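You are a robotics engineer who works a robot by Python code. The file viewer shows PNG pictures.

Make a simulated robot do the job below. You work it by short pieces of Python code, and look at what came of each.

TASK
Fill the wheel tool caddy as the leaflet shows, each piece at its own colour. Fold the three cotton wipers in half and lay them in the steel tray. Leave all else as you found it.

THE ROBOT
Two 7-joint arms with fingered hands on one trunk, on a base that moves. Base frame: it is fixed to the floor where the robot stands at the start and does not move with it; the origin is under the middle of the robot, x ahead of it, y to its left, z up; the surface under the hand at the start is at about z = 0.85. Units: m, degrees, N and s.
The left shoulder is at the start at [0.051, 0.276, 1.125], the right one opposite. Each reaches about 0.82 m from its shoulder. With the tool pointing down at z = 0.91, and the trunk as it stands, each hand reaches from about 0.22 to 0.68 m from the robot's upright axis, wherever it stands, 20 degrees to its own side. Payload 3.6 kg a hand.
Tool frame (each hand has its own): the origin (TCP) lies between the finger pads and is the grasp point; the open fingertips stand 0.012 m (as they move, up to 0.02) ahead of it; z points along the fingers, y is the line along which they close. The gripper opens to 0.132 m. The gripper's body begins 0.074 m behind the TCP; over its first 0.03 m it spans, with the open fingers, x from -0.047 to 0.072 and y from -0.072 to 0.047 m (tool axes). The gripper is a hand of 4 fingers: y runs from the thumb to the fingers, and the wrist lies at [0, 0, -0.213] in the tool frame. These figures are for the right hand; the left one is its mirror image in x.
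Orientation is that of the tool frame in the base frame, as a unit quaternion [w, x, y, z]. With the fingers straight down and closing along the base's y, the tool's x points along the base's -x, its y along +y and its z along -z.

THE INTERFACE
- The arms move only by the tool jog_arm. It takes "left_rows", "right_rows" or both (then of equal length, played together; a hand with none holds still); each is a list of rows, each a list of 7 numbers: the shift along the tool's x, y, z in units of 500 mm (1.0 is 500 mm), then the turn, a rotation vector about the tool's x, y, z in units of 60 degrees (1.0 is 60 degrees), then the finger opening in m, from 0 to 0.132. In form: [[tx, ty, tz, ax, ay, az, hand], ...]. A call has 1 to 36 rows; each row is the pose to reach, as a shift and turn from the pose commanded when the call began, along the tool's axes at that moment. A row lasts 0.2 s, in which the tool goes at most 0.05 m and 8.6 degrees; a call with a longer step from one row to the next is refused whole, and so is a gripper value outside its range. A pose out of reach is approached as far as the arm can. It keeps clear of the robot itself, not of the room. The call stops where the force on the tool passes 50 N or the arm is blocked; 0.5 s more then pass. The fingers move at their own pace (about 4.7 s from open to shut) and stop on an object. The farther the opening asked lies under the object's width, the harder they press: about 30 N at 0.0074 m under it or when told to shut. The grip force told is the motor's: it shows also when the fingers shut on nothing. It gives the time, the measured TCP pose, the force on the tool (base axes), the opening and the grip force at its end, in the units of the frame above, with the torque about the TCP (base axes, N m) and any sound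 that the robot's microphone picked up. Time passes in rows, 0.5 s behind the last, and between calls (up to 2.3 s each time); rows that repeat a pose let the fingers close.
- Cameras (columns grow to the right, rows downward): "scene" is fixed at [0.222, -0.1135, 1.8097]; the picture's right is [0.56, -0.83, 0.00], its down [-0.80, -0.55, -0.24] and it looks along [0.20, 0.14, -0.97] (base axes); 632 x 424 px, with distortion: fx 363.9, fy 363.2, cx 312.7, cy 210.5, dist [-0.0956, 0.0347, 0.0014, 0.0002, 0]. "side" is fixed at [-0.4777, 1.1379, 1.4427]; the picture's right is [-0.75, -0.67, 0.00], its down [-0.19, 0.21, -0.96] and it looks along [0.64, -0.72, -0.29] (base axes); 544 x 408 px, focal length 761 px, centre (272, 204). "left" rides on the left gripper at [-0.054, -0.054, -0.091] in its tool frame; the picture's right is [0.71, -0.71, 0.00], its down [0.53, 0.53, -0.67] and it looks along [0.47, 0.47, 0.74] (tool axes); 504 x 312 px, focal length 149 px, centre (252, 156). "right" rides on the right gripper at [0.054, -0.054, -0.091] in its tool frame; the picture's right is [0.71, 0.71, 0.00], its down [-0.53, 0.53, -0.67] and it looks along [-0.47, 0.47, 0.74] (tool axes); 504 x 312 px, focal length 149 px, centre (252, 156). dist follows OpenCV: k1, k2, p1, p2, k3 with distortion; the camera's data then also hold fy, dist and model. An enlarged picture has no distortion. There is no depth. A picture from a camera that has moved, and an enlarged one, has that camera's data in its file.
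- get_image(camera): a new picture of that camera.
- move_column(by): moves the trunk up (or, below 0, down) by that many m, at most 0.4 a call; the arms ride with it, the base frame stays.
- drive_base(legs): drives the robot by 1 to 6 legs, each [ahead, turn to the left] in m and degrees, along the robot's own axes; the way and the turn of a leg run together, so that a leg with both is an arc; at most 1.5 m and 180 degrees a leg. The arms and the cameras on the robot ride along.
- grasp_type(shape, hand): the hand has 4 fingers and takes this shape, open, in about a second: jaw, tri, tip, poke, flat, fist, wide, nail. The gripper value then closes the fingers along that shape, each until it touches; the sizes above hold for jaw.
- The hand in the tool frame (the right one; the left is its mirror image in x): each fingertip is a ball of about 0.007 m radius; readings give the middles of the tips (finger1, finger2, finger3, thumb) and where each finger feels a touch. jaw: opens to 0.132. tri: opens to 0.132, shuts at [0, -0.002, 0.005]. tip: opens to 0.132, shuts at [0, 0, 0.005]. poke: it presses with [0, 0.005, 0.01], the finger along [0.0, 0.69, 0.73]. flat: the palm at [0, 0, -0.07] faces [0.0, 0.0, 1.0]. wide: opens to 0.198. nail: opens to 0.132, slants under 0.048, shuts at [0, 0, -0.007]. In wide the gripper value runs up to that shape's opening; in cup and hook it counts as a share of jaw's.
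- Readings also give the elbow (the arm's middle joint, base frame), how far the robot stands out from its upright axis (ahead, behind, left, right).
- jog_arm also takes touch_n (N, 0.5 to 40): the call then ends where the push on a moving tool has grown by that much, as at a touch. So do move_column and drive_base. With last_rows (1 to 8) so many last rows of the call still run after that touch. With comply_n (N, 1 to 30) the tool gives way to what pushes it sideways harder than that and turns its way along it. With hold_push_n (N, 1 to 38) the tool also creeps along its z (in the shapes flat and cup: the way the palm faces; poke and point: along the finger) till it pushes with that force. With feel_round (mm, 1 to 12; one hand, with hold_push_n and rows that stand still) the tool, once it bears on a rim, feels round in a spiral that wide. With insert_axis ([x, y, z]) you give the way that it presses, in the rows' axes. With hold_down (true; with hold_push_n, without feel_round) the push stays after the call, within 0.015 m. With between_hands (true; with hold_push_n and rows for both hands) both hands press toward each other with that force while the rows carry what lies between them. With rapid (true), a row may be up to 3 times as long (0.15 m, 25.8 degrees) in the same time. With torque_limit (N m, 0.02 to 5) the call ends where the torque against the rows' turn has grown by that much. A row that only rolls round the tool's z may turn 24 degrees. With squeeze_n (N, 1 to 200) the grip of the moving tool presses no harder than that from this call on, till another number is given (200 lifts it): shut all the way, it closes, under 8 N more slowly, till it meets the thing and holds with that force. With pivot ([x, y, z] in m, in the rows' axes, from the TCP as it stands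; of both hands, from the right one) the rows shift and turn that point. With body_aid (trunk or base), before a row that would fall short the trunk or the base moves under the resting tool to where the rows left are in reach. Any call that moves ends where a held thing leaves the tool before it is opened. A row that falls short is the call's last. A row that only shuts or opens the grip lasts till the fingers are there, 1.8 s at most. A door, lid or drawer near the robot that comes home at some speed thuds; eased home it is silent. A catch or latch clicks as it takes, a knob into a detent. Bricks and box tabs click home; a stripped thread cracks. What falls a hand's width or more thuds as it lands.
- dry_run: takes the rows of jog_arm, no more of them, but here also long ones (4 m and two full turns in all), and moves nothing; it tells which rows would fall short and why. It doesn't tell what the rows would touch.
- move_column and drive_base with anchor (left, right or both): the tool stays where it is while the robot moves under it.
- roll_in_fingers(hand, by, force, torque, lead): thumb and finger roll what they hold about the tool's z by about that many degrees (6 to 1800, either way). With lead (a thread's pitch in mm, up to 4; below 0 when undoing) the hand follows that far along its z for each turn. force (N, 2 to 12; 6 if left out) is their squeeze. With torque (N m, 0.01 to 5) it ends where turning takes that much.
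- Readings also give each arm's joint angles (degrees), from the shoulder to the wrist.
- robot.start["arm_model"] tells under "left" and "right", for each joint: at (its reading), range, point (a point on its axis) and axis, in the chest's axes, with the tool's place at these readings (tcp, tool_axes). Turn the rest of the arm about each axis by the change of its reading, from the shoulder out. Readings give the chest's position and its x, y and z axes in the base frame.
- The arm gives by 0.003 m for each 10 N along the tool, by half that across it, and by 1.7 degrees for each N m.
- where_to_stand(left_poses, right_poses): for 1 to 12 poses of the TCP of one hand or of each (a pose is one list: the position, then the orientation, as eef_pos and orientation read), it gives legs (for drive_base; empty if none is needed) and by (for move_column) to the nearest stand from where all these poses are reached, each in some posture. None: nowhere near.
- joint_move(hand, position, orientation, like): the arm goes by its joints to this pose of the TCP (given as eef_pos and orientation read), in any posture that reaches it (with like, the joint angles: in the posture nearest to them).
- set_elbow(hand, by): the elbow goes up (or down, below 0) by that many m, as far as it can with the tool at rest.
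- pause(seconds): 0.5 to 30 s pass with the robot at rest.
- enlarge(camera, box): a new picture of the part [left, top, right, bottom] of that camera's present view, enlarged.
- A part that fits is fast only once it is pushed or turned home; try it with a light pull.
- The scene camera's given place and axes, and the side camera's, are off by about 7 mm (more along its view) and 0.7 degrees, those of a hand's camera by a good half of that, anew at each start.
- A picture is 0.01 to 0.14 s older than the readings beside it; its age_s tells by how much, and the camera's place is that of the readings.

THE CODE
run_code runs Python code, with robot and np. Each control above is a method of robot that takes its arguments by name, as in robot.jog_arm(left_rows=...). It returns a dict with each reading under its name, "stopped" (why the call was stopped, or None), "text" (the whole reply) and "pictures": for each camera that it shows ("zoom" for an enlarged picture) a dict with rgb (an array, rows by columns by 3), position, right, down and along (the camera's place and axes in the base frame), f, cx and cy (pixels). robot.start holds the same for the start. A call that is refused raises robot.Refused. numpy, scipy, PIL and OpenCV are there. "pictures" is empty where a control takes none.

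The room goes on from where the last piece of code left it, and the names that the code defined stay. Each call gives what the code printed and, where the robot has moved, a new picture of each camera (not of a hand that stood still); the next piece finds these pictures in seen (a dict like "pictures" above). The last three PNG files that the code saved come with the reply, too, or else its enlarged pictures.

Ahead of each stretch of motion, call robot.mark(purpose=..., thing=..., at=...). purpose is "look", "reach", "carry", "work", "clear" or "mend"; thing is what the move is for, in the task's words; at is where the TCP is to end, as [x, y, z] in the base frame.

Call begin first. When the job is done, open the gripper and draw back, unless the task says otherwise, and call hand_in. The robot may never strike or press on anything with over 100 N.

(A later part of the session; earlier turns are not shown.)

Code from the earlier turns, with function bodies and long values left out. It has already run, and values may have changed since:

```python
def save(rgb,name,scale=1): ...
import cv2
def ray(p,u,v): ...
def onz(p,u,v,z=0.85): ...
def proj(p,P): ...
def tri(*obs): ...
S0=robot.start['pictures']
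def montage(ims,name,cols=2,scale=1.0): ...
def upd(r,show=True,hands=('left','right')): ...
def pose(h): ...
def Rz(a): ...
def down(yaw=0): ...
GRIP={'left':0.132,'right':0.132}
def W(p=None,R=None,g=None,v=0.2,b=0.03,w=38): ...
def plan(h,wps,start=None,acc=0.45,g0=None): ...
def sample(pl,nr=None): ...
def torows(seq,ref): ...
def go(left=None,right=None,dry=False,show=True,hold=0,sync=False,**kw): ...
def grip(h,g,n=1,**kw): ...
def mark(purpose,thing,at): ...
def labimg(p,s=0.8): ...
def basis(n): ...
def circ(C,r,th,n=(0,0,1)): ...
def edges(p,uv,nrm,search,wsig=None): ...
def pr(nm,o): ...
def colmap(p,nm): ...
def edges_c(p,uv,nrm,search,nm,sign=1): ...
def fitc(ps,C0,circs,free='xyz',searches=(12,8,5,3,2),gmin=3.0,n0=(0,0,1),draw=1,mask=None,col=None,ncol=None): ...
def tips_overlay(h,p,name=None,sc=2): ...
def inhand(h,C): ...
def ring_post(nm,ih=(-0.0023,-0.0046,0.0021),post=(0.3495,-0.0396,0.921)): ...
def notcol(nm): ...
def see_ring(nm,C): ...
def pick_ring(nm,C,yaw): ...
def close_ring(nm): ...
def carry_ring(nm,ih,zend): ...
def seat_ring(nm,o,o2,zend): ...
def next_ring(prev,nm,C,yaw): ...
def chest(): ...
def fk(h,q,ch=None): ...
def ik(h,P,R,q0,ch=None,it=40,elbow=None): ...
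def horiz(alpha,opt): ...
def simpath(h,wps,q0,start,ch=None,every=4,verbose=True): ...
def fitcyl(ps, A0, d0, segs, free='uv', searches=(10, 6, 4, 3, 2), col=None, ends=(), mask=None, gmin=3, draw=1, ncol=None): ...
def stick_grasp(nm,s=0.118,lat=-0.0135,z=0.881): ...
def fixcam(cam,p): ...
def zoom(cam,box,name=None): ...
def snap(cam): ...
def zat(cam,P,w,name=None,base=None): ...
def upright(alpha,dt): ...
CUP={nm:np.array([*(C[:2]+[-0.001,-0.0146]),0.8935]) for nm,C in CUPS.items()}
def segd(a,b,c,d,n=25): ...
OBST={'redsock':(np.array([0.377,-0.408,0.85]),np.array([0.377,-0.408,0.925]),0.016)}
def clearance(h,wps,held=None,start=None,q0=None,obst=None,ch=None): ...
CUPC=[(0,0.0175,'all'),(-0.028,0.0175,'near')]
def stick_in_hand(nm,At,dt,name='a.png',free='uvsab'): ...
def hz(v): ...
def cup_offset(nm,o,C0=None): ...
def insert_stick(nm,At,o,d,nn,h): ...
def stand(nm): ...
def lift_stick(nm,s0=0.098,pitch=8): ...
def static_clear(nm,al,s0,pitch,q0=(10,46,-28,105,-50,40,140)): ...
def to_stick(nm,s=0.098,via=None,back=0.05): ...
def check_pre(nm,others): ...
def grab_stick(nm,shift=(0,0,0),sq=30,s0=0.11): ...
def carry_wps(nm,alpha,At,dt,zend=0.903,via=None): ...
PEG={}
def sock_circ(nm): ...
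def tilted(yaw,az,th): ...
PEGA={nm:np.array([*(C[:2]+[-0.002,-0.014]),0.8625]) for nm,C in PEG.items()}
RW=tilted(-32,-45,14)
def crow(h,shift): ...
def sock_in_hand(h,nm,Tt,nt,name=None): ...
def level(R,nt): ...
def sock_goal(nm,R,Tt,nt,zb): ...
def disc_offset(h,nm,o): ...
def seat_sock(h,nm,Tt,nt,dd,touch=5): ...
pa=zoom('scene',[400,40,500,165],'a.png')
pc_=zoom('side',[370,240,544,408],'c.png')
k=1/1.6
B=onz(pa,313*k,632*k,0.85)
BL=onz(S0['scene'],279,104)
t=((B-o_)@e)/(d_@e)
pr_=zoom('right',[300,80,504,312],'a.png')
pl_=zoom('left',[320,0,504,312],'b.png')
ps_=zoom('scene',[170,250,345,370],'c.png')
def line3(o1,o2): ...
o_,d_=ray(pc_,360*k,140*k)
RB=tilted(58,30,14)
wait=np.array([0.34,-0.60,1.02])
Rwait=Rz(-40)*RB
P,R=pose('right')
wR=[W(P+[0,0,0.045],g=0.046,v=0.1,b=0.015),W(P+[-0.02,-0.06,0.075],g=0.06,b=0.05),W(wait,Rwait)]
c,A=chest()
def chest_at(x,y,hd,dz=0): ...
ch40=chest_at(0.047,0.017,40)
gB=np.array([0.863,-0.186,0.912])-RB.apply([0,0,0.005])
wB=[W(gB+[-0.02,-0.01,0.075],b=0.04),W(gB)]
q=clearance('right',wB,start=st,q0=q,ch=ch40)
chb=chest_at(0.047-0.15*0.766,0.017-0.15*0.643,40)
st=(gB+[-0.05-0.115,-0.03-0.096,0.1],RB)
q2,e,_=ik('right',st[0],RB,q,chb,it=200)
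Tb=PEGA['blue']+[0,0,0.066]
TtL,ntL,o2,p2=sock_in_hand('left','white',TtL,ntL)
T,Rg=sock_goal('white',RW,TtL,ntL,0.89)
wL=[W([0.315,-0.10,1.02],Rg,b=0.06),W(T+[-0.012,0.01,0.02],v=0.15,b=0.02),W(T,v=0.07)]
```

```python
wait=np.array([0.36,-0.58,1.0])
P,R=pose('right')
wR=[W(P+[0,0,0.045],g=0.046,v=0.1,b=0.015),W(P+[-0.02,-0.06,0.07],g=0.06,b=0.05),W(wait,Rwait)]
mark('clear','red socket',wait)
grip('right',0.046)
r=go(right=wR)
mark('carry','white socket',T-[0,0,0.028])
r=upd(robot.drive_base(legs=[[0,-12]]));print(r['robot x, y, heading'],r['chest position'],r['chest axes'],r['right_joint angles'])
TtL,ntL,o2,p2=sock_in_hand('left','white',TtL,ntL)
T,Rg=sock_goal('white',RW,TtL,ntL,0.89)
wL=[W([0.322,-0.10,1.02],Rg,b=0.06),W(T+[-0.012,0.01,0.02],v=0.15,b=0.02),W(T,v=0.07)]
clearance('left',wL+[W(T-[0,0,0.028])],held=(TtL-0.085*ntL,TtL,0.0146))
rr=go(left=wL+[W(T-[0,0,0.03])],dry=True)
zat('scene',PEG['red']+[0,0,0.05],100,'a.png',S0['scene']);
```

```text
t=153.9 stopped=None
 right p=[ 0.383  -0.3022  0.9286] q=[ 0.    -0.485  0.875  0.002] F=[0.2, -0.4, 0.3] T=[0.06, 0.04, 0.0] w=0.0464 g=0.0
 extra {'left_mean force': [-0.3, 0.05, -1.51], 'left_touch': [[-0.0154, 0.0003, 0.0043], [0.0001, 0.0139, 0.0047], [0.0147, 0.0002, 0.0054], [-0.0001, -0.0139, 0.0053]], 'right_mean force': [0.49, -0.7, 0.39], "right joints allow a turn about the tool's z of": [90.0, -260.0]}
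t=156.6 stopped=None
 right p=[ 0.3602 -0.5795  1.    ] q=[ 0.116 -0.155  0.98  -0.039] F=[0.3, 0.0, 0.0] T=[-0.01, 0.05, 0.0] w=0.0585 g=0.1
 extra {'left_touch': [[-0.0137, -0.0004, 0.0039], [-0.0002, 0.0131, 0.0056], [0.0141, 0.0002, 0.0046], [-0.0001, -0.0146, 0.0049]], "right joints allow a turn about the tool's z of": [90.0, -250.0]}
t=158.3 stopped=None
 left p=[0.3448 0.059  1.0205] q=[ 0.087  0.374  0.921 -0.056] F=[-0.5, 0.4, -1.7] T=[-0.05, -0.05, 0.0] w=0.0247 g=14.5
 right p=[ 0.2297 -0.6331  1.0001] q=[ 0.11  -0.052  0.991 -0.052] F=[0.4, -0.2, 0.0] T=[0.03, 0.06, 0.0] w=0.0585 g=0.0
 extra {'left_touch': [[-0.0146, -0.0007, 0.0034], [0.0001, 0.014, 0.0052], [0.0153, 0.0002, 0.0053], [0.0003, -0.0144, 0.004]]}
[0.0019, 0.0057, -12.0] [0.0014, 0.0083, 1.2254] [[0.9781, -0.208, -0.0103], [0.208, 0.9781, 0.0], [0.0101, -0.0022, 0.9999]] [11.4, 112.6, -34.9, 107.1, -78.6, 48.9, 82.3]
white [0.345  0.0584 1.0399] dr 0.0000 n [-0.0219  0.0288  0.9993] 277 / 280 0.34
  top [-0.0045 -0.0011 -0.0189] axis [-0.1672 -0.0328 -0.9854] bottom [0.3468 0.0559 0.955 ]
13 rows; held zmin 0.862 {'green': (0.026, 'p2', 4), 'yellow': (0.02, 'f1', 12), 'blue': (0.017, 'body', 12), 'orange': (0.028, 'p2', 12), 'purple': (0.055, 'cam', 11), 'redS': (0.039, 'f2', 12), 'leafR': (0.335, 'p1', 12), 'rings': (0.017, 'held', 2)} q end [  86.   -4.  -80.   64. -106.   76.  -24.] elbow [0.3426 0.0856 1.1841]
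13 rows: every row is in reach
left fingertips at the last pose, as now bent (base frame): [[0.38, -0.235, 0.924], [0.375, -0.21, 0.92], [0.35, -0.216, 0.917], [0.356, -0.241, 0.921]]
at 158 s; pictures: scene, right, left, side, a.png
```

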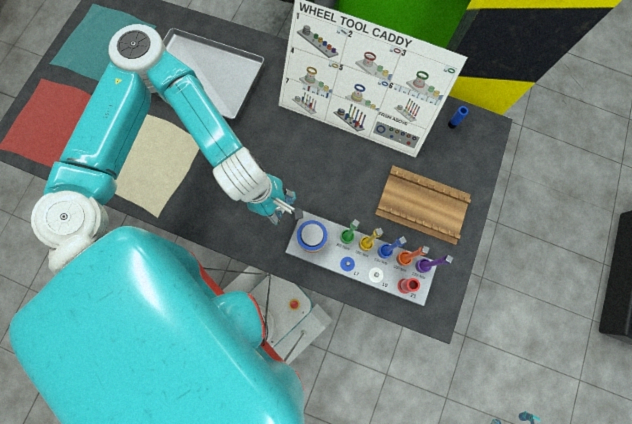

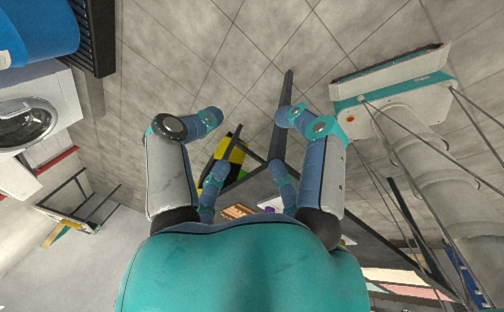

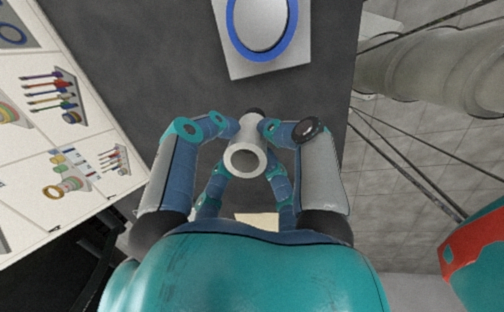

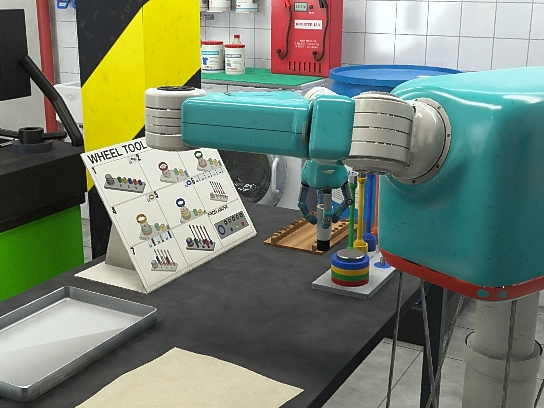

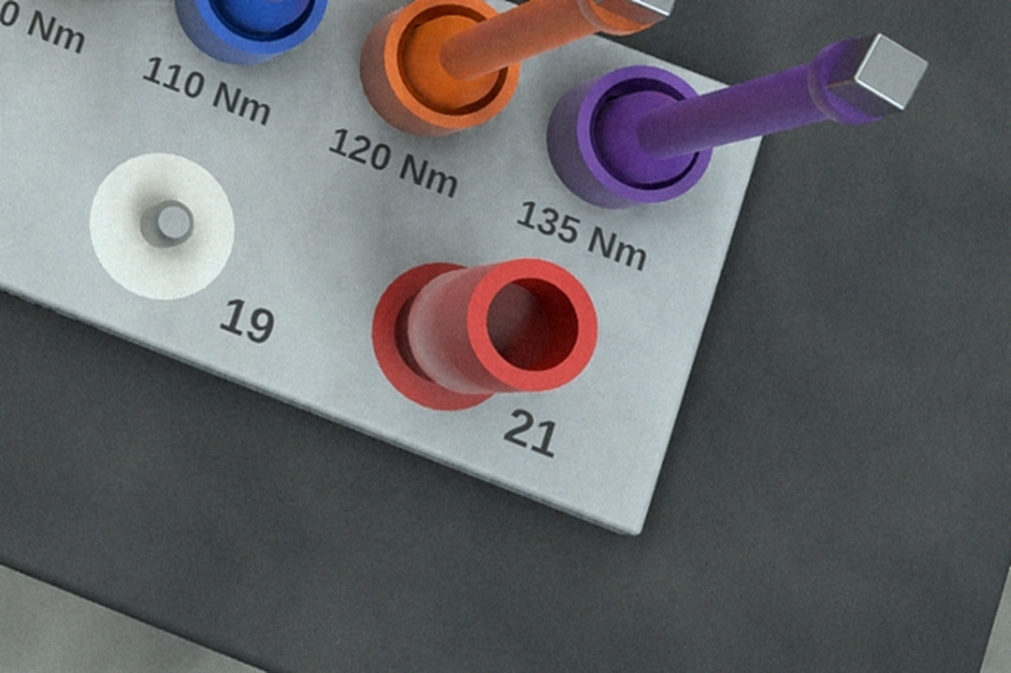

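```python
p=zoom('left',[205,0,325,75])
oo=fitc(p,[0.346,-0.0355,0.913],[(0,0.0378,'all')],'xy',searches=(25,16,10,6,3,2),col='blue');pr('ring',oo)
drift=oo['C']-[0.346,-0.0355,0.913];print('drift',drift)
if np.linalg.norm(drift)<0.012:
    PEGA['white']=PEGA['white']+drift
    T,Rg=sock_goal('white',RW,TtL,ntL,0.89)
    wL=[W([0.318,-0.10,1.025],Rg,b=0.06),W(T+[-0.014,0.01,0.02],v=0.15,b=0.02),W(T,v=0.07)]
    r=go(left=wL)
    TtL,ntL,o2,p2=sock_in_hand('left','white',TtL,ntL)
    dd,p3=disc_offset('left','white',o2)
    montage([p['_ov'],p2['_ov'],p3['_ov']],'a.png',2,1.7)
```

```text
ring [ 0.3474 -0.0362  0.913 ] dr 0.0000 n [0. 0. 1.] 71 / 75 0.21
drift [ 0.0014 -0.0007  0.    ]
t=161.3 stopped=None
 left p=[ 0.3652 -0.2258  0.9552] q=[ 0.076  0.276  0.957 -0.04 ] F=[-0.1, 0.2, -1.4] T=[-0.01, 0.01, 0.0] w=0.0247 g=15.0
 extra {'left_touch': [[-0.014, -0.0009, 0.0041], [0.0001, 0.0143, 0.005], [0.0143, 0.0001, 0.0056], [0.0001, -0.0141, 0.0049]], "left joints allow a turn about the tool's z of": [150.0, -180.0]}
white [ 0.3659 -0.2263  0.9744] dr 0.0000 n [0.0008 0.0027 1.    ] 274 / 286 0.34
  top [-0.004  -0.0007 -0.0188] axis [-0.1669 -0.0319 -0.9855] bottom [ 0.3658 -0.2265  0.8894]
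disc [ 0.3584 -0.2244  0.8625] dr 0.0000 n [0. 0. 1.] 44 / 44 0.11
bottom [ 0.3658 -0.2265  0.8894] dr 0.0000 n [0. 0. 1.] 45 / 48 0.09
offset [-0.0074  0.0021 -0.0269]
at 161 s; pictures: scene, left, side, a.png
```

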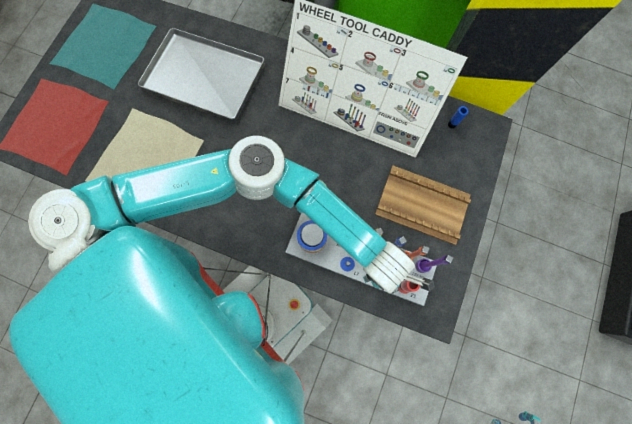

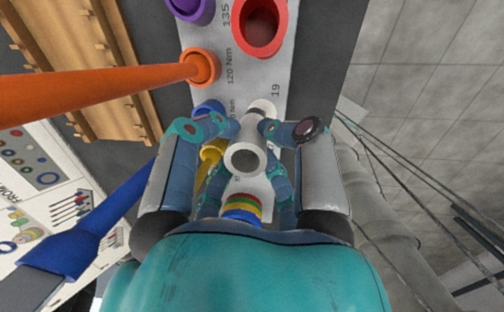

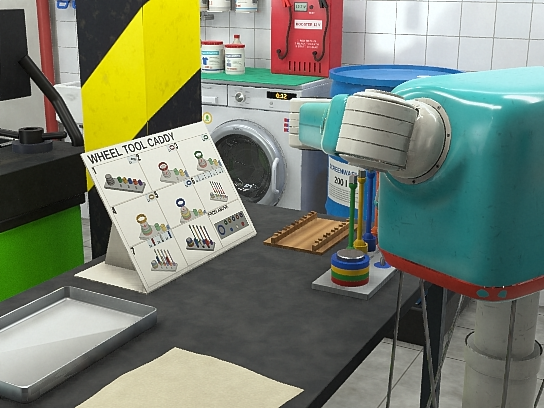

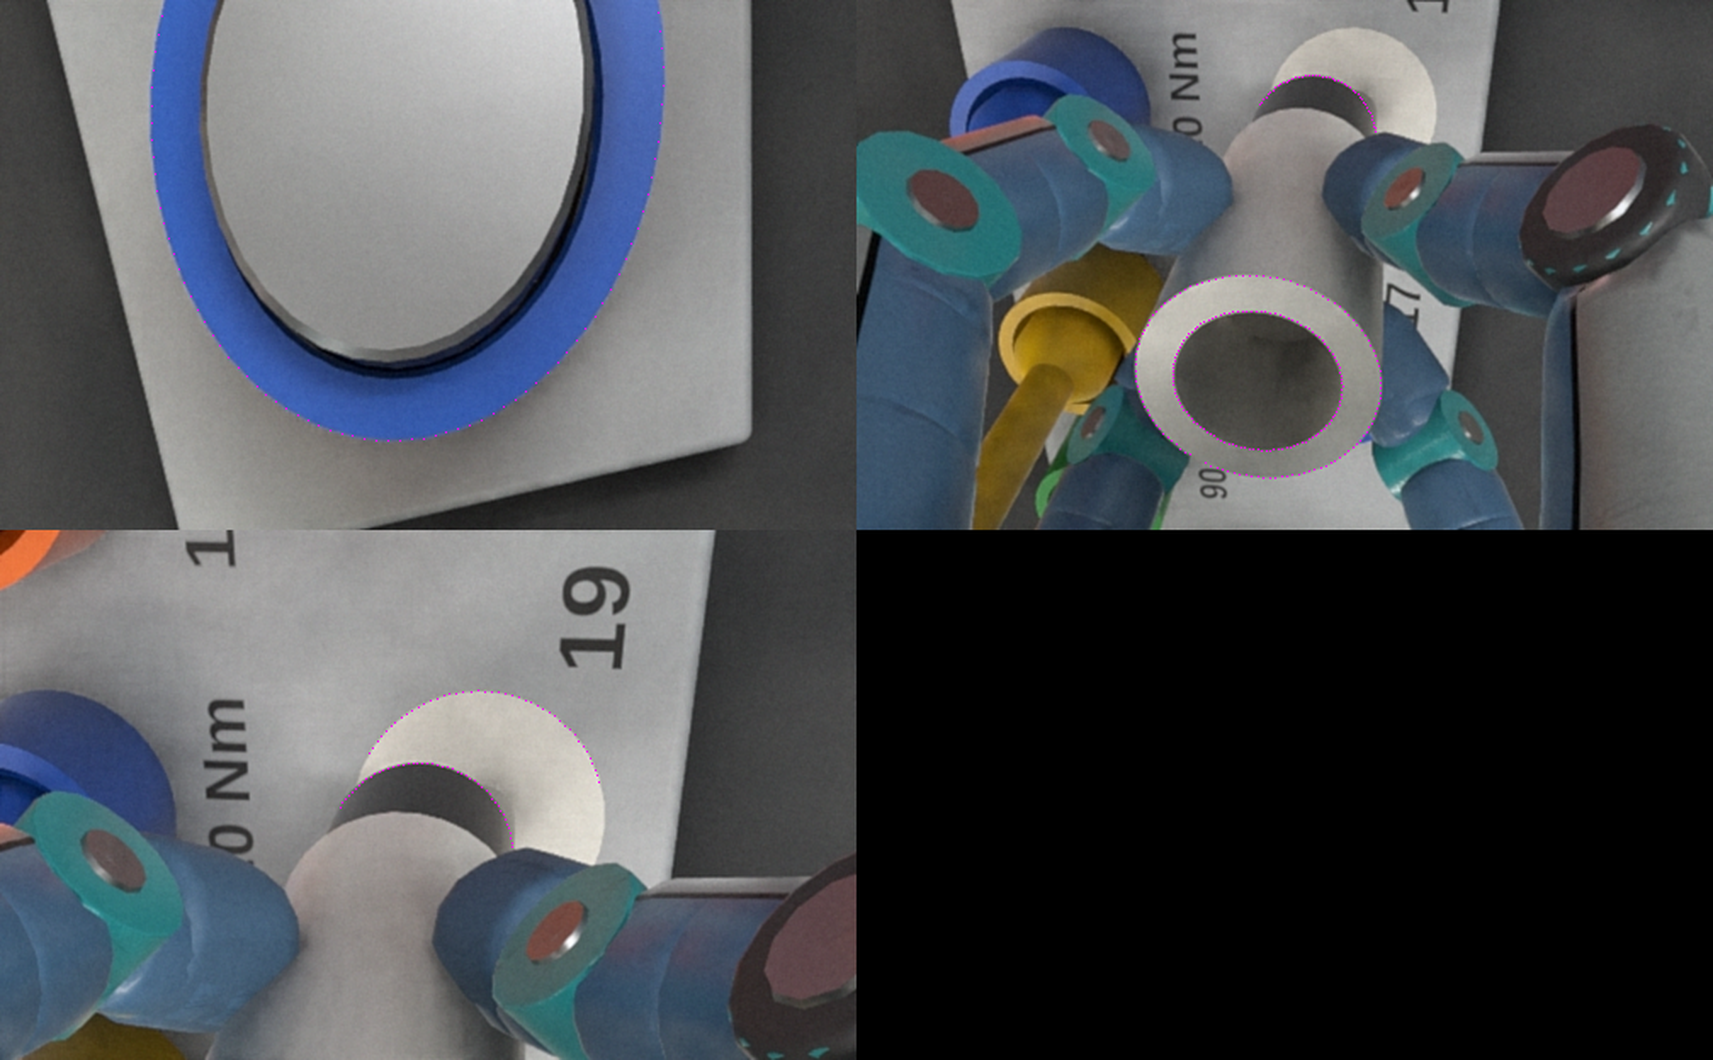

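```python
p=zoom('left',[160,0,320,100])
C=np.array([0.3835-0.008,-0.302+0.002,0.9475])
o3=fitc(p,C,sock_circ('red')[:1],'xy',searches=(20,12,6,3,2),col='red',draw=0);o3=fitc(p,o3['C'],sock_circ('red')[:2],'xyz',searches=(6,4,3,2));pr('red top',o3)
o4=fitc(p,CUP['orange']+[-0.008,0.002,-0.003],CUPC,'xy',searches=(12,8,5,3,2),draw=0);o4=fitc(p,o4['C'],CUPC,'xyz',searches=(5,3,2));pr('orange cup',o4)
save(p['_ov'],'b.png',1.6)
zp=np.mean([o3['C'][2]-0.085,o4['C'][2]-0.028]);print('plate z',zp)
if abs(zp-0.8625)<0.005:
    PEGA['white']=np.array([0.3584,-0.2244,zp]);dd,p3=disc_offset('left','white',o2)
    r=seat_sock('left','white',TtL,ntL,dd)
```

```text
red top [ 0.3768 -0.2997  0.9495] dr 0.0000 n [0. 0. 1.] 172 / 174 0.12
orange cup [ 0.4328 -0.2611  0.892 ] dr 0.0000 n [0. 0. 1.] 151 / 151 0.23
plate z 0.8642838569328344
disc [ 0.3585 -0.2248  0.8643] dr 0.0000 n [0. 0. 1.] 44 / 44 0.10
bottom [ 0.3658 -0.2265  0.8894] dr 0.0000 n [0. 0. 1.] 45 / 48 0.10
offset [-0.0073  0.0017 -0.0251]
t=163.6 stopped=stopped in row 8 (left hand): the force on the tool changed by as much as was asked; the commanded pose now lies on the row's line, as far along as the tool got
 left p=[ 0.3585 -0.2247  0.9301] q=[ 0.077  0.275  0.957 -0.04 ] F=[-0.4, 0.7, -0.5] T=[-0.03, -0.06, 0.0] w=0.0248 g=15.1
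 extra {'left_touch': [[-0.0146, -0.0001, 0.0039], [-0.0006, 0.0143, 0.0046], [0.0136, -0.0004, 0.0051], [0.0003, -0.0138, 0.0045]], "left joints allow a turn about the tool's z of": [150.0, -160.0], 'stopped in row 8 (left hand)': "the force on the tool changed by as much as was asked; the commanded pose now lies on the row's line, as far along as the tool got"}
bottom z 0.8642838411697317
at 164 s; pictures: scene, left, side, b.png, a.png
```

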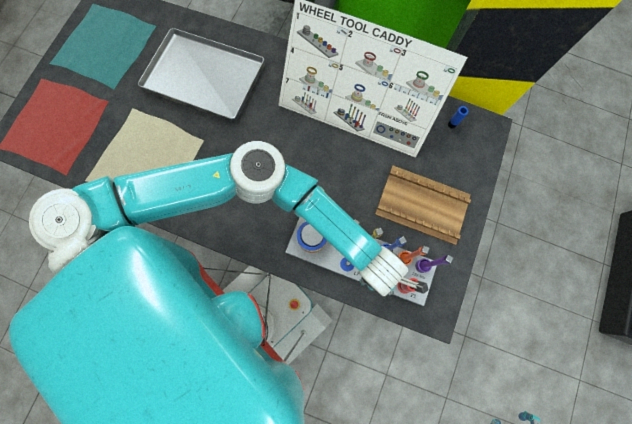

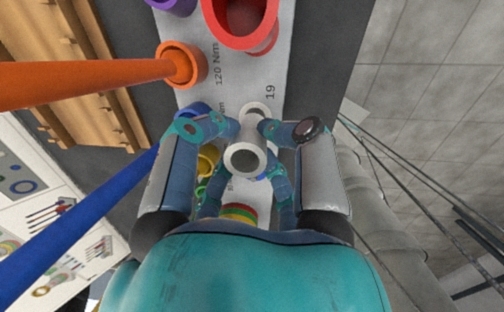

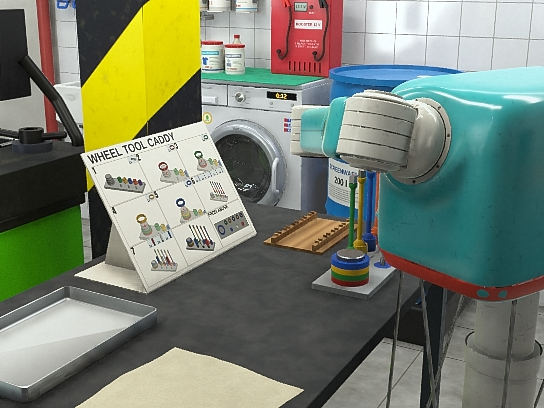

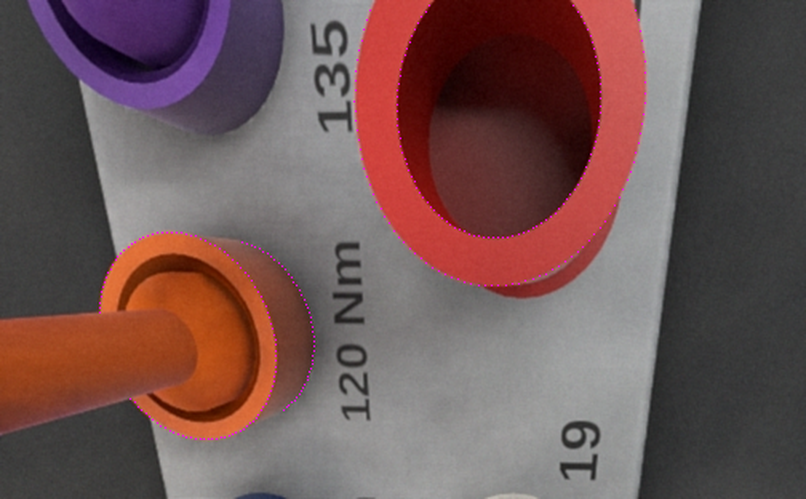

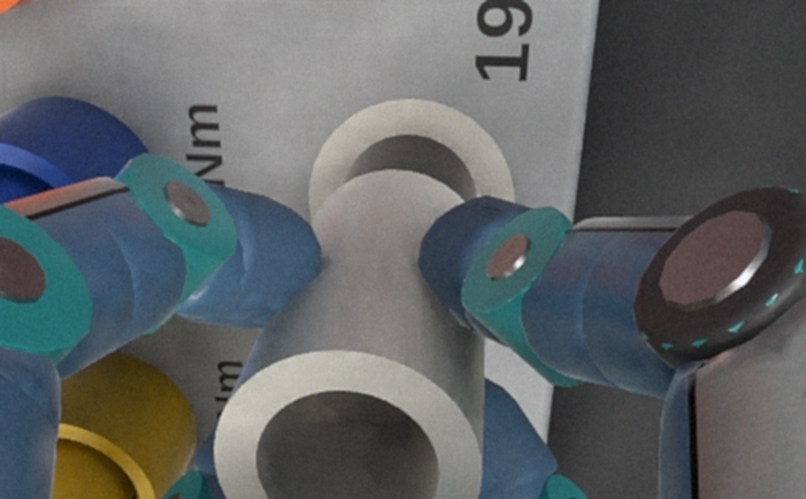

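```python
OBST['whiteS']=(np.array([0.3655,-0.2262,0.87]),np.array([0.3655,-0.2262,0.935]),0.015)
P,R=pose('left');GRIP['left']=0.044
park=np.array([0.39,0.14,1.06])
wL=[W(P+[-0.002,0.002,0.05],g=0.044,v=0.1,b=0.015),W([0.31,-0.12,1.02],b=0.06),W(park,down(-12),0.06)]
clearance('left',wL)
mark('clear','white socket',park)
grip('left',0.044)
r=go(left=wL)
mark('reach','blue socket',gB)
r=upd(robot.drive_base(legs=[[0.047,52]]));print(r['robot x, y, heading'],r['chest position'],r['right_joint angles'],r['right_elbow'])
p=zat('right',[0.863,-0.186,0.9],130,'a.png')
```

```text
14 rows; held zmin 9.000 {'green': (0.022, 'f2', 6), 'yellow': (0.02, 'p1', 1), 'blue': (0.024, 'p2', 2), 'orange': (0.028, 'p2', 0), 'purple': (0.062, 'cam', 0), 'redS': (0.036, 'f2', 0), 'leafR': (0.338, 'f1', 0), 'rings': (0.084, 'f1', 6), 'whiteS': (-0.003, 'f2', 0)} q end [ 78.  63. -65. 126. -84.  91. -11.] elbow [0.3677 0.4285 1.2643]
t=164.8 stopped=None
 left p=[ 0.3588 -0.2242  0.9297] q=[ 0.077  0.275  0.957 -0.041] F=[-0.1, 0.2, 0.3] T=[-0.03, 0.0, 0.0] w=0.0436 g=0.0
 extra {'left_mean force': [-0.34, 0.38, 0.51], 'right_mean force': [0.24, -0.36, 0.15], "left joints allow a turn about the tool's z of": [150.0, -160.0]}
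t=168.1 stopped=None
 left p=[0.3897 0.14   1.0596] q=[0.    0.107 0.994 0.   ] F=[-0.6, 0.0, 0.2] T=[-0.01, -0.08, 0.01] w=0.0594 g=0.0
 extra {"left joints allow a turn about the tool's z of": [160.0, -180.0]}
t=171.2 stopped=None
 left p=[0.2182 0.3739 1.0598] q=[ 0.    -0.321  0.947  0.   ] F=[-0.4, -0.3, 0.0] T=[0.02, -0.06, -0.01] w=0.0594 g=0.0
 right p=[ 0.6978 -0.2519  0.9994] q=[ 0.121 -0.46   0.88   0.   ] F=[0.5, 0.0, 0.1] T=[-0.01, 0.08, 0.01] w=0.0585 g=0.1
[0.0602, -0.0102, 37.5] [0.0642, -0.0068, 1.2252] [11.4, 112.5, -34.8, 107.3, -78.9, 48.9, 82.7] [0.4481, -0.4379, 1.3349]
at 171 s; pictures: scene, right, left, side, a.png
```

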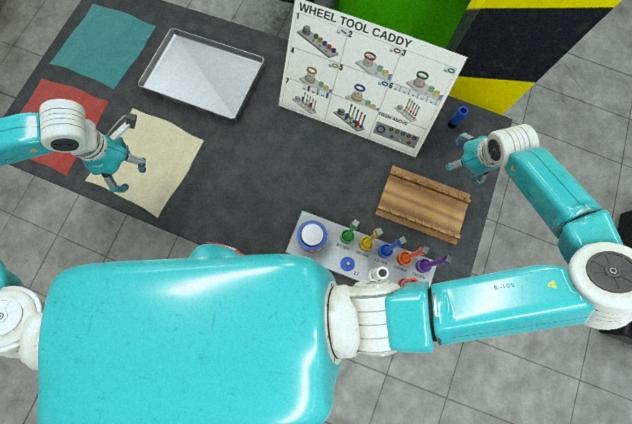

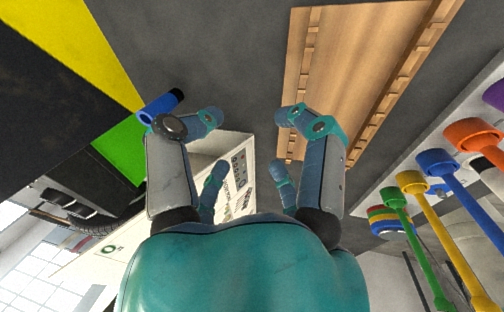

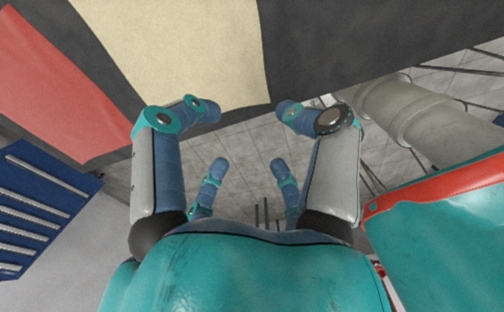

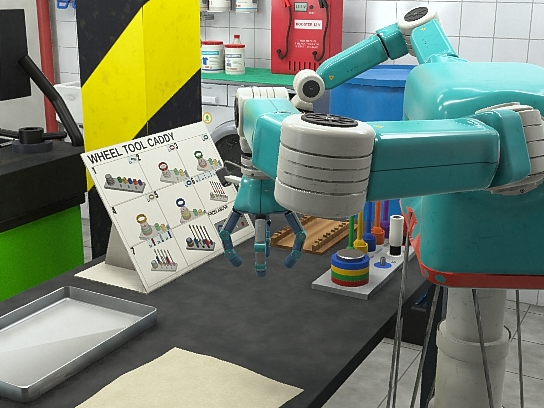

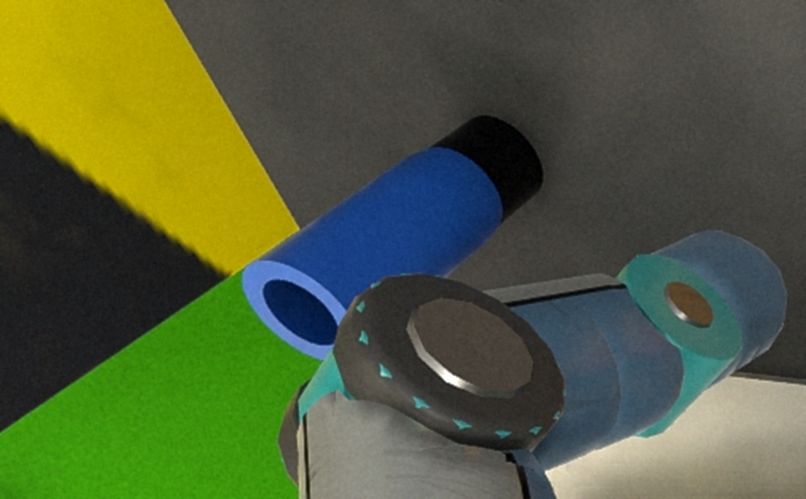

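```python
C=onz(p,302/1.6,311/1.6,0.936);print(C)
ob=fitc(p,C,sock_circ('blue'),'xy',searches=(8,5,3,2),draw=0);pr('b',ob)
ob2=fitc(p,ob['C'],sock_circ('blue'),'xyz',searches=(5,3,2));pr('b',ob2);save(p['_ov'],'a.png',1.6)
drift=(ob['C']-[0.863,-0.186,0.936]);print(drift)
OB2=dict(OBST);OB2['leafR']=(OBST['leafR'][0]+drift,OBST['leafR'][1]+drift,0.004)
gB=np.array([*ob['C'][:2],0.912])-RB.apply([0,0,0.005])
wB=[W(gB+[-0.015,-0.012,0.07],RB,0.056,b=0.03),W(gB+[0,0,0.04],v=0.08)]
clearance('right',wB+[W(gB)],obst=OB2)
rr=go(right=wB+[W(gB)],dry=True)
```

```text
[ 0.8642 -0.1885  0.936 ]
b [ 0.8648 -0.188   0.936 ] dr 0.0000 n [0. 0. 1.] 213 / 276 0.56
b [ 0.8624 -0.1901  0.9381] dr 0.0000 n [0. 0. 1.] 230 / 274 0.38
[ 0.0018 -0.002   0.    ]
10 rows; held zmin 9.000 {'green': (0.141, 'upper', 9), 'yellow': (0.109, 'upper', 9), 'blue': (0.082, 'upper', 9), 'orange': (0.066, 'upper', 9), 'purple': (0.065, 'upper', 9), 'redS': (0.187, 'upper', 9), 'leafR': (0.026, 'body', 8), 'rings': (0.289, 'upper', 9), 'whiteS': (0.195, 'upper', 9)} q end [  44.   65.  -38.   50. -102.   70.   57.] elbow [ 0.5481 -0.3103  1.1586]
10 rows: every row is in reach
right fingertips at the last pose, as now bent (base frame): [[0.847, -0.219, 0.904], [0.836, -0.169, 0.907], [0.884, -0.158, 0.92], [0.897, -0.208, 0.916]]
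at 171 s; pictures: scene, side, a.png
```

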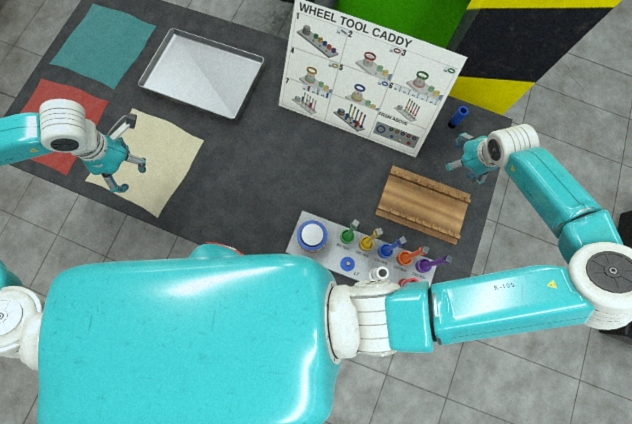

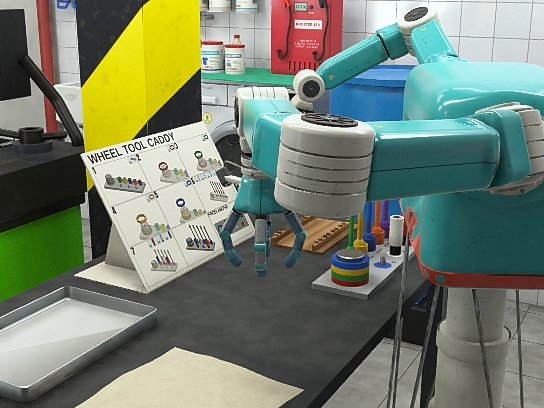

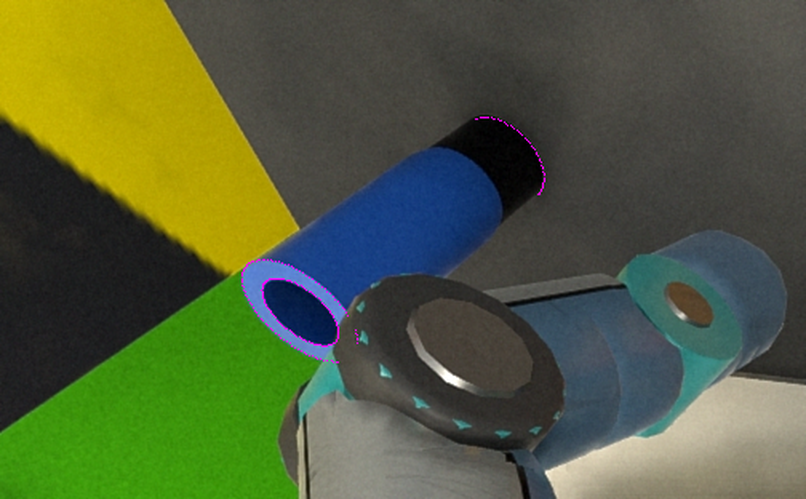

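```python
gB=np.array([0.8635,-0.189,0.913])-RB.apply([0,0,0.005])
r=go(right=[W(gB+[-0.02,-0.015,0.075],RB,0.056,b=0.03),W(gB+[0,0,0.042],v=0.08)]);print(r['right_joint angles'],r['right_elbow'])
def see_sock(h,nm,top,n0=(0,0,1),free='xyz',w=130):
    p=zat(h,np.array(top)-np.array(n0)*0.03,w)
    best=None
    for dd in([0,0],[.004,0],[-.004,0],[0,.004],[0,-.004]):
        o=fitc(p,np.array(top)+[*dd,0],sock_circ(nm),'xy',searches=(12,8,5,3,2),draw=0,n0=n0)
        o=fitc(p,o['C'],sock_circ(nm),free,searches=(5,4,3,2),n0=n0,draw=0)
        if best is None or o['inl']>best['inl']: best=o
    o=fitc(p,best['C'],sock_circ(nm),free,searches=(3,2),n0=n0);pr(nm,o);return o,p
o1,p1=see_sock('right','blue',[0.8635,-0.189,0.937]);save(p1['_ov'],'a.png',1.6)
zat('scene',[0.83,-0.17,1.05],130,'b.png',S0['scene']);
```

```text
t=174.0 stopped=None
 right p=[ 0.863  -0.1904  0.9607] q=[ 0.121 -0.479  0.869  0.001] F=[0.4, 0.0, 0.4] T=[-0.03, 0.06, 0.0] w=0.0569 g=0.1
 extra {"right joints allow a turn about the tool's z of": [110.0, -230.0]}
[46.3, 70.0, -38.8, 54.2, -100.3, 74.5, 59.5] [0.5489, -0.322, 1.183]
blue [ 0.8584 -0.1915  0.9359] dr 0.0000 n [0. 0. 1.] 289 / 292 0.21
at 174 s; pictures: scene, right, side, a.png, b.png
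```

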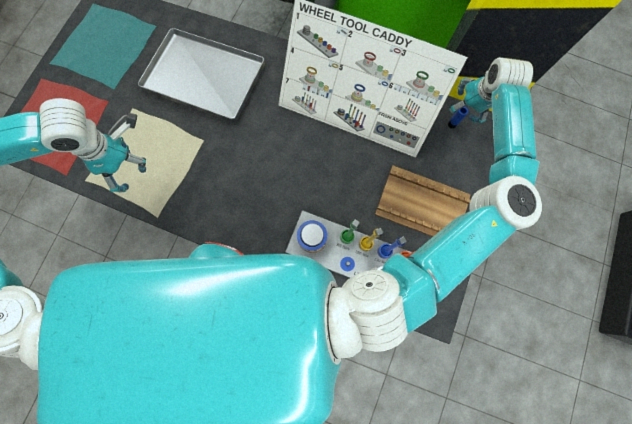

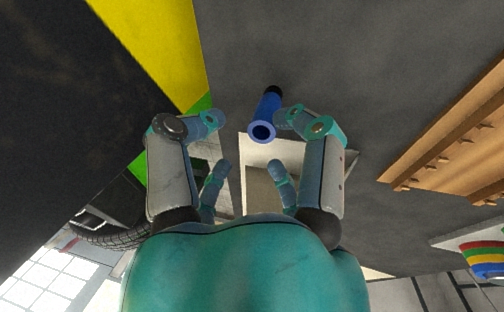

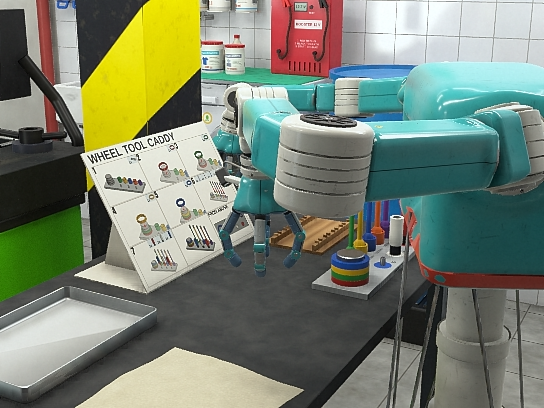

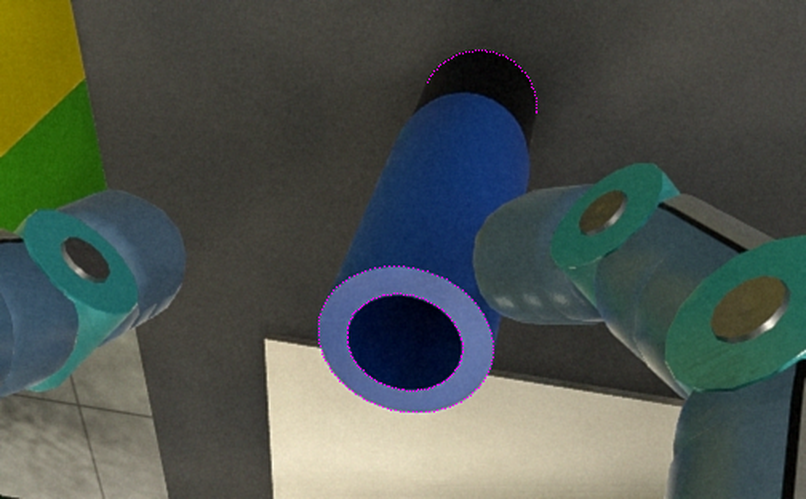

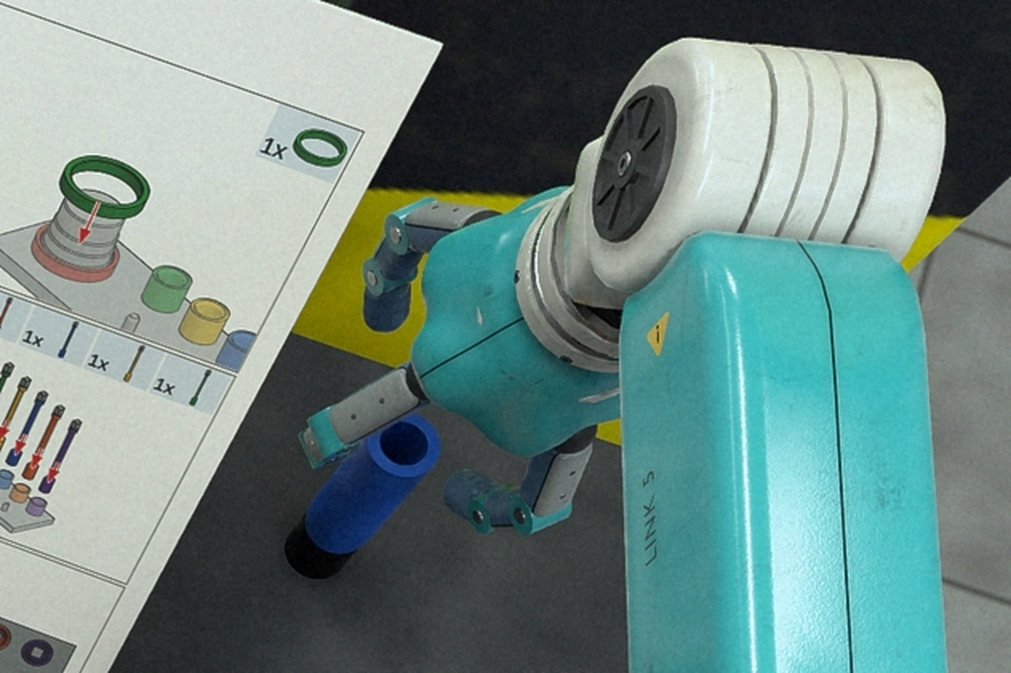

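```python
gB=np.array([*o1['C'][:2],0.912])-RB.apply([0,0,0.005])
r=go(right=[W(gB+[0,0,0.03],RB,v=0.06,b=0.01),W(gB,v=0.07)])
o1,p1=see_sock('right','blue',o1['C'])
P,R=pose('right');tc=P+R.apply([0,0,0.005]);sh=np.array([*(o1['C'][:2]-tc[:2]),0]);print(sh)
if np.linalg.norm(sh)<0.004:
    a=crow('right',sh)
    r=upd(robot.jog_arm(right_rows=[a+[0.05],a+[0.012],a+[0.012]],squeeze_n=15),True,('right',));GRIP['right']=0.012
    TtR,ntR,o1,p1=sock_in_hand('right','blue',inhand('right',o1['C']),R.inv().apply([0,0,1]));save(p1['_ov'],'a.png',1.6)
```

```text
t=175.2 stopped=None
 right p=[ 0.8579 -0.1918  0.9159] q=[ 0.121 -0.484  0.867  0.001] F=[0.5, 0.1, 0.2] T=[-0.03, 0.08, 0.01] w=0.0569 g=0.0
 extra {"right joints allow a turn about the tool's z of": [110.0, -230.0]}
blue [ 0.8583 -0.1915  0.9362] dr 0.0000 n [0. 0. 1.] 246 / 270 0.21
[-0.0006 -0.0003  0.    ]
t=177.0 stopped=None
 right p=[ 0.8573 -0.1917  0.9156] q=[ 0.121 -0.484  0.867  0.001] F=[0.4, -0.2, 0.2] T=[0.01, 0.06, 0.01] w=0.0293 g=10.7
 extra {'left_mean force': [-0.36, -0.18, 0.19], 'right_mean force': [0.36, 0.03, 0.06], 'right_touch': [[0.0144, 0.0013, 0.005], [-0.0014, 0.0125, 0.0042], [-0.0129, -0.001, 0.003], [0.0008, -0.0144, 0.0033]], "right joints allow a turn about the tool's z of": [110.0, -230.0]}
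blue [ 0.8575 -0.1918  0.9368] dr 0.0000 n [-0.0525 -0.0295  0.9982] 291 / 293 0.16
  top [-0.0045 -0.0026 -0.0206] axis [-0.1592 -0.0868 -0.9834] bottom [ 0.8619 -0.1893  0.852 ]
at 177 s; pictures: scene, right, side, a.png
```

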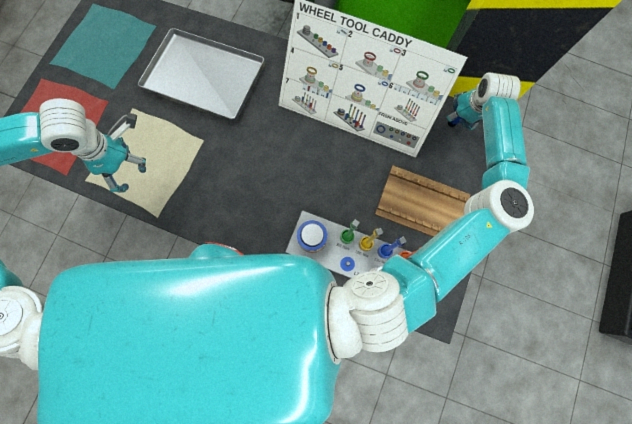

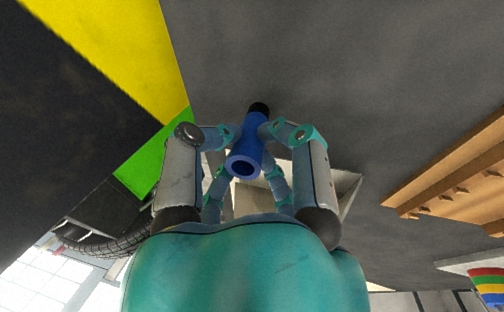

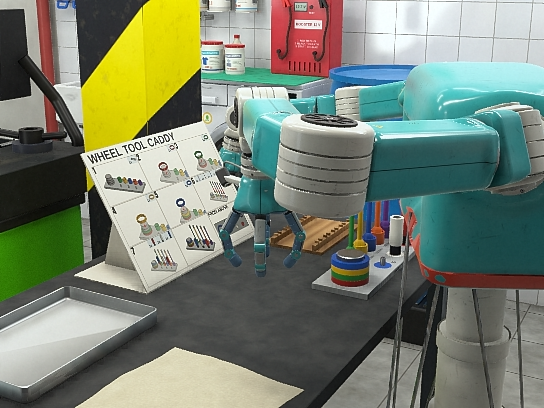

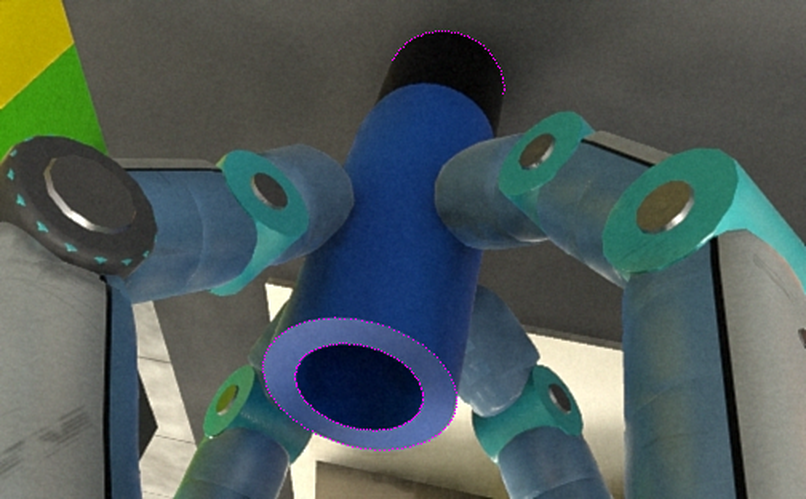

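```python
mark('carry','blue socket',PEGA['blue']+[0,0,0.066])
P,R=pose('right')
r=go(right=[W(P+[-0.004,-0.004,0.06],v=0.1,b=0.035),W([0.68,-0.27,1.03],level(R,ntR))])
r=upd(robot.drive_base(legs=[[-0.1,-35]]));print(r['robot x, y, heading'],r['chest position'],r['right_joint angles'],r['right_elbow'])
TtR,ntR,o1,p1=sock_in_hand('right','blue',TtR,ntR)
T,Rg=sock_goal('blue',RB,TtR,ntR,0.89);print(T)
wR=[W([0.355,-0.36,1.045],Rg,b=0.06),W([0.318,-0.19,1.045],b=0.03),W(T+[-0.008,0,0.03],v=0.12,b=0.02),W(T,v=0.07)]
clearance('right',wR+[W(T-[0,0,0.028])],held=(TtR-0.085*ntR,TtR,0.0136))
rr=go(right=wR+[W(T-[0,0,0.028])],dry=True)
```

```text
t=179.5 stopped=None
 right p=[ 0.679  -0.2698  1.0305] q=[ 0.093 -0.486  0.869  0.002] F=[0.4, -0.2, -1.5] T=[0.03, 0.06, 0.01] w=0.0290 g=15.1
 extra {'right_touch': [[0.0147, 0.0005, 0.0036], [0.0, 0.0132, 0.0041], [-0.013, -0.0012, 0.0031], [-0.0002, -0.0145, 0.0033]], "right joints allow a turn about the tool's z of": [140.0, -240.0]}
t=182.2 stopped=None
 left p=[0.3181 0.1978 1.0601] q=[ 0.    -0.014  1.     0.   ] F=[-0.1, 0.1, 0.0] T=[-0.01, -0.02, 0.02] w=0.0594 g=0.1
 right p=[ 0.3156 -0.5947  1.0307] q=[ 0.088 -0.192  0.977 -0.028] F=[0.1, -0.4, -1.4] T=[0.06, 0.03, 0.02] w=0.0290 g=14.6
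 extra {'right_touch': [[0.0136, 0.0002, 0.0037], [0.0002, 0.014, 0.0043], [-0.0129, 0.0002, 0.0025], [-0.0004, -0.0145, 0.0029]]}
[-0.032, -0.0174, 1.4] [-0.0296, -0.0205, 1.2253] [9.7, 121.5, -35.8, 108.2, -66.0, 48.7, 71.7] [0.0209, -0.576, 1.3778]
blue [ 0.3188 -0.5989  1.0504] dr 0.0000 n [ 0.0126 -0.0495  0.9987] 101 / 168 0.61
  top [-0.0045 -0.0068 -0.0187] axis [-0.1536 -0.1388 -0.9783] bottom [ 0.3177 -0.5947  0.9655]
[ 0.3426 -0.149   0.9551]
19 rows; held zmin 0.862 {'green': (0.026, 'p2', 17), 'yellow': (0.025, 'f3', 17), 'blue': (0.049, 'f3', 17), 'orange': (0.065, 'f3', 9), 'purple': (0.067, 'f3', 7), 'redS': (0.031, 'held', 8), 'leafR': (0.347, 'f3', 18), 'rings': (0.058, 'f2', 18), 'whiteS': (0.031, 'held', 10)} q end [  51.   41.  -59.  124. -126.   97.  116.] elbow [ 0.2519 -0.4436  1.0925]
19 rows: every row is in reach
right fingertips at the last pose, as now bent (base frame): [[0.334, -0.164, 0.92], [0.329, -0.14, 0.921], [0.352, -0.135, 0.927], [0.358, -0.159, 0.927]]
at 182 s; pictures: scene, right, left, side, 413_zoom.png
```

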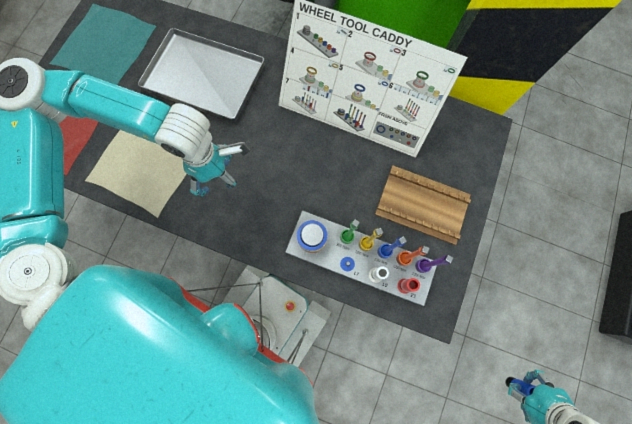

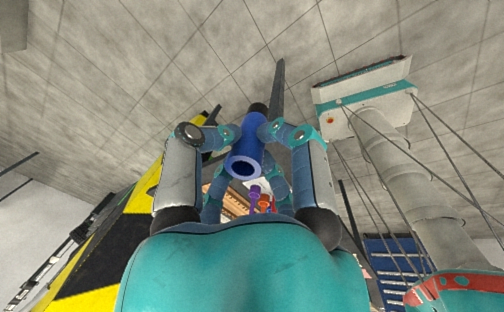

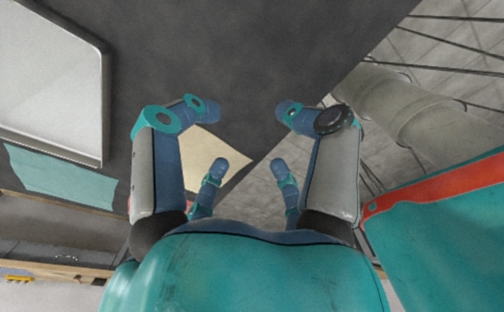

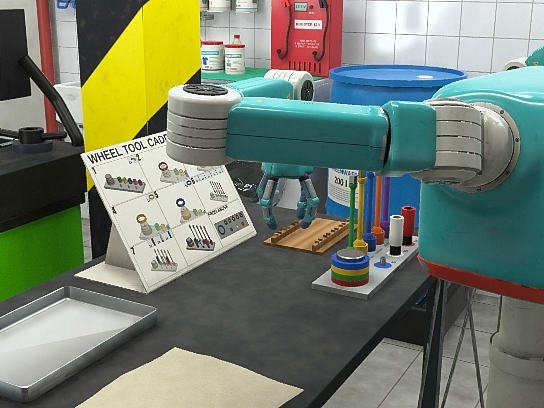

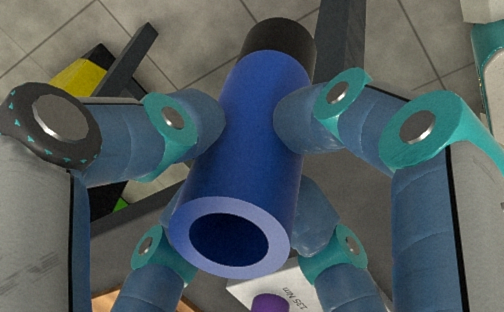

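```python
def sock_in_hand(h,nm,Tt,nt):
    P,R=pose(h);top=P+R.apply(Tt);n0=R.apply(nt)
    p=zat(h,top-n0*0.03,150);best=None
    for a,b in[(0,0),(.03,0),(-.03,0),(0,.03),(0,-.03)]:
        oo=fitc(p,top+0.02*np.array([a,b,0]),sock_circ(nm),'xyzt',searches=(6,4,3,2),n0=n0+[a,b,0],draw=0)
        if best is None or oo['inl']>best['inl']: best=oo
    o=fitc(p,best['C'],sock_circ(nm),'xyzt',searches=(3,2),n0=best['n']);pr(nm,o)
    Tt=R.inv().apply(o['C']-P);nt=R.inv().apply(o['n']);print('  top',Tt,'axis',nt,'bottom',o['C']-0.085*o['n'])
    return Tt,nt,o,p
TtR,ntR,o1,p1=sock_in_hand('right','blue',[-0.0045,-0.0026,-0.0206],[-0.1592,-0.0868,-0.9834])
p=zat('right',[0.41,-0.3,0.9],84)
im=np.ascontiguousarray(p['rgb']).copy()
for C,r_ in(([0.3837,-0.3022,0.9475],0.0155),([*CUP['purple'][:2]+[-0.001,0.001],0.8905],0.0175),([*CUP['orange'][:2]+[-0.001,0.001],0.8905],0.0175)):
    for u,v in proj(p,circ(C,r_,np.radians(np.arange(0,360,10.)))): cv2.circle(im,(int(u),int(v)),0,(0,255,0),-1)
montage([p1['_ov'],im],'a.png',2,1.7)
```

```text
blue [ 0.3162 -0.5954  1.0519] dr 0.0000 n [-0.0142  0.0008  0.9999] 282 / 289 0.29
  top [-0.0037 -0.0028 -0.0207] axis [-0.1485 -0.0825 -0.9855] bottom [ 0.3174 -0.5955  0.9669]
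at 182 s; pictures: a.png
```

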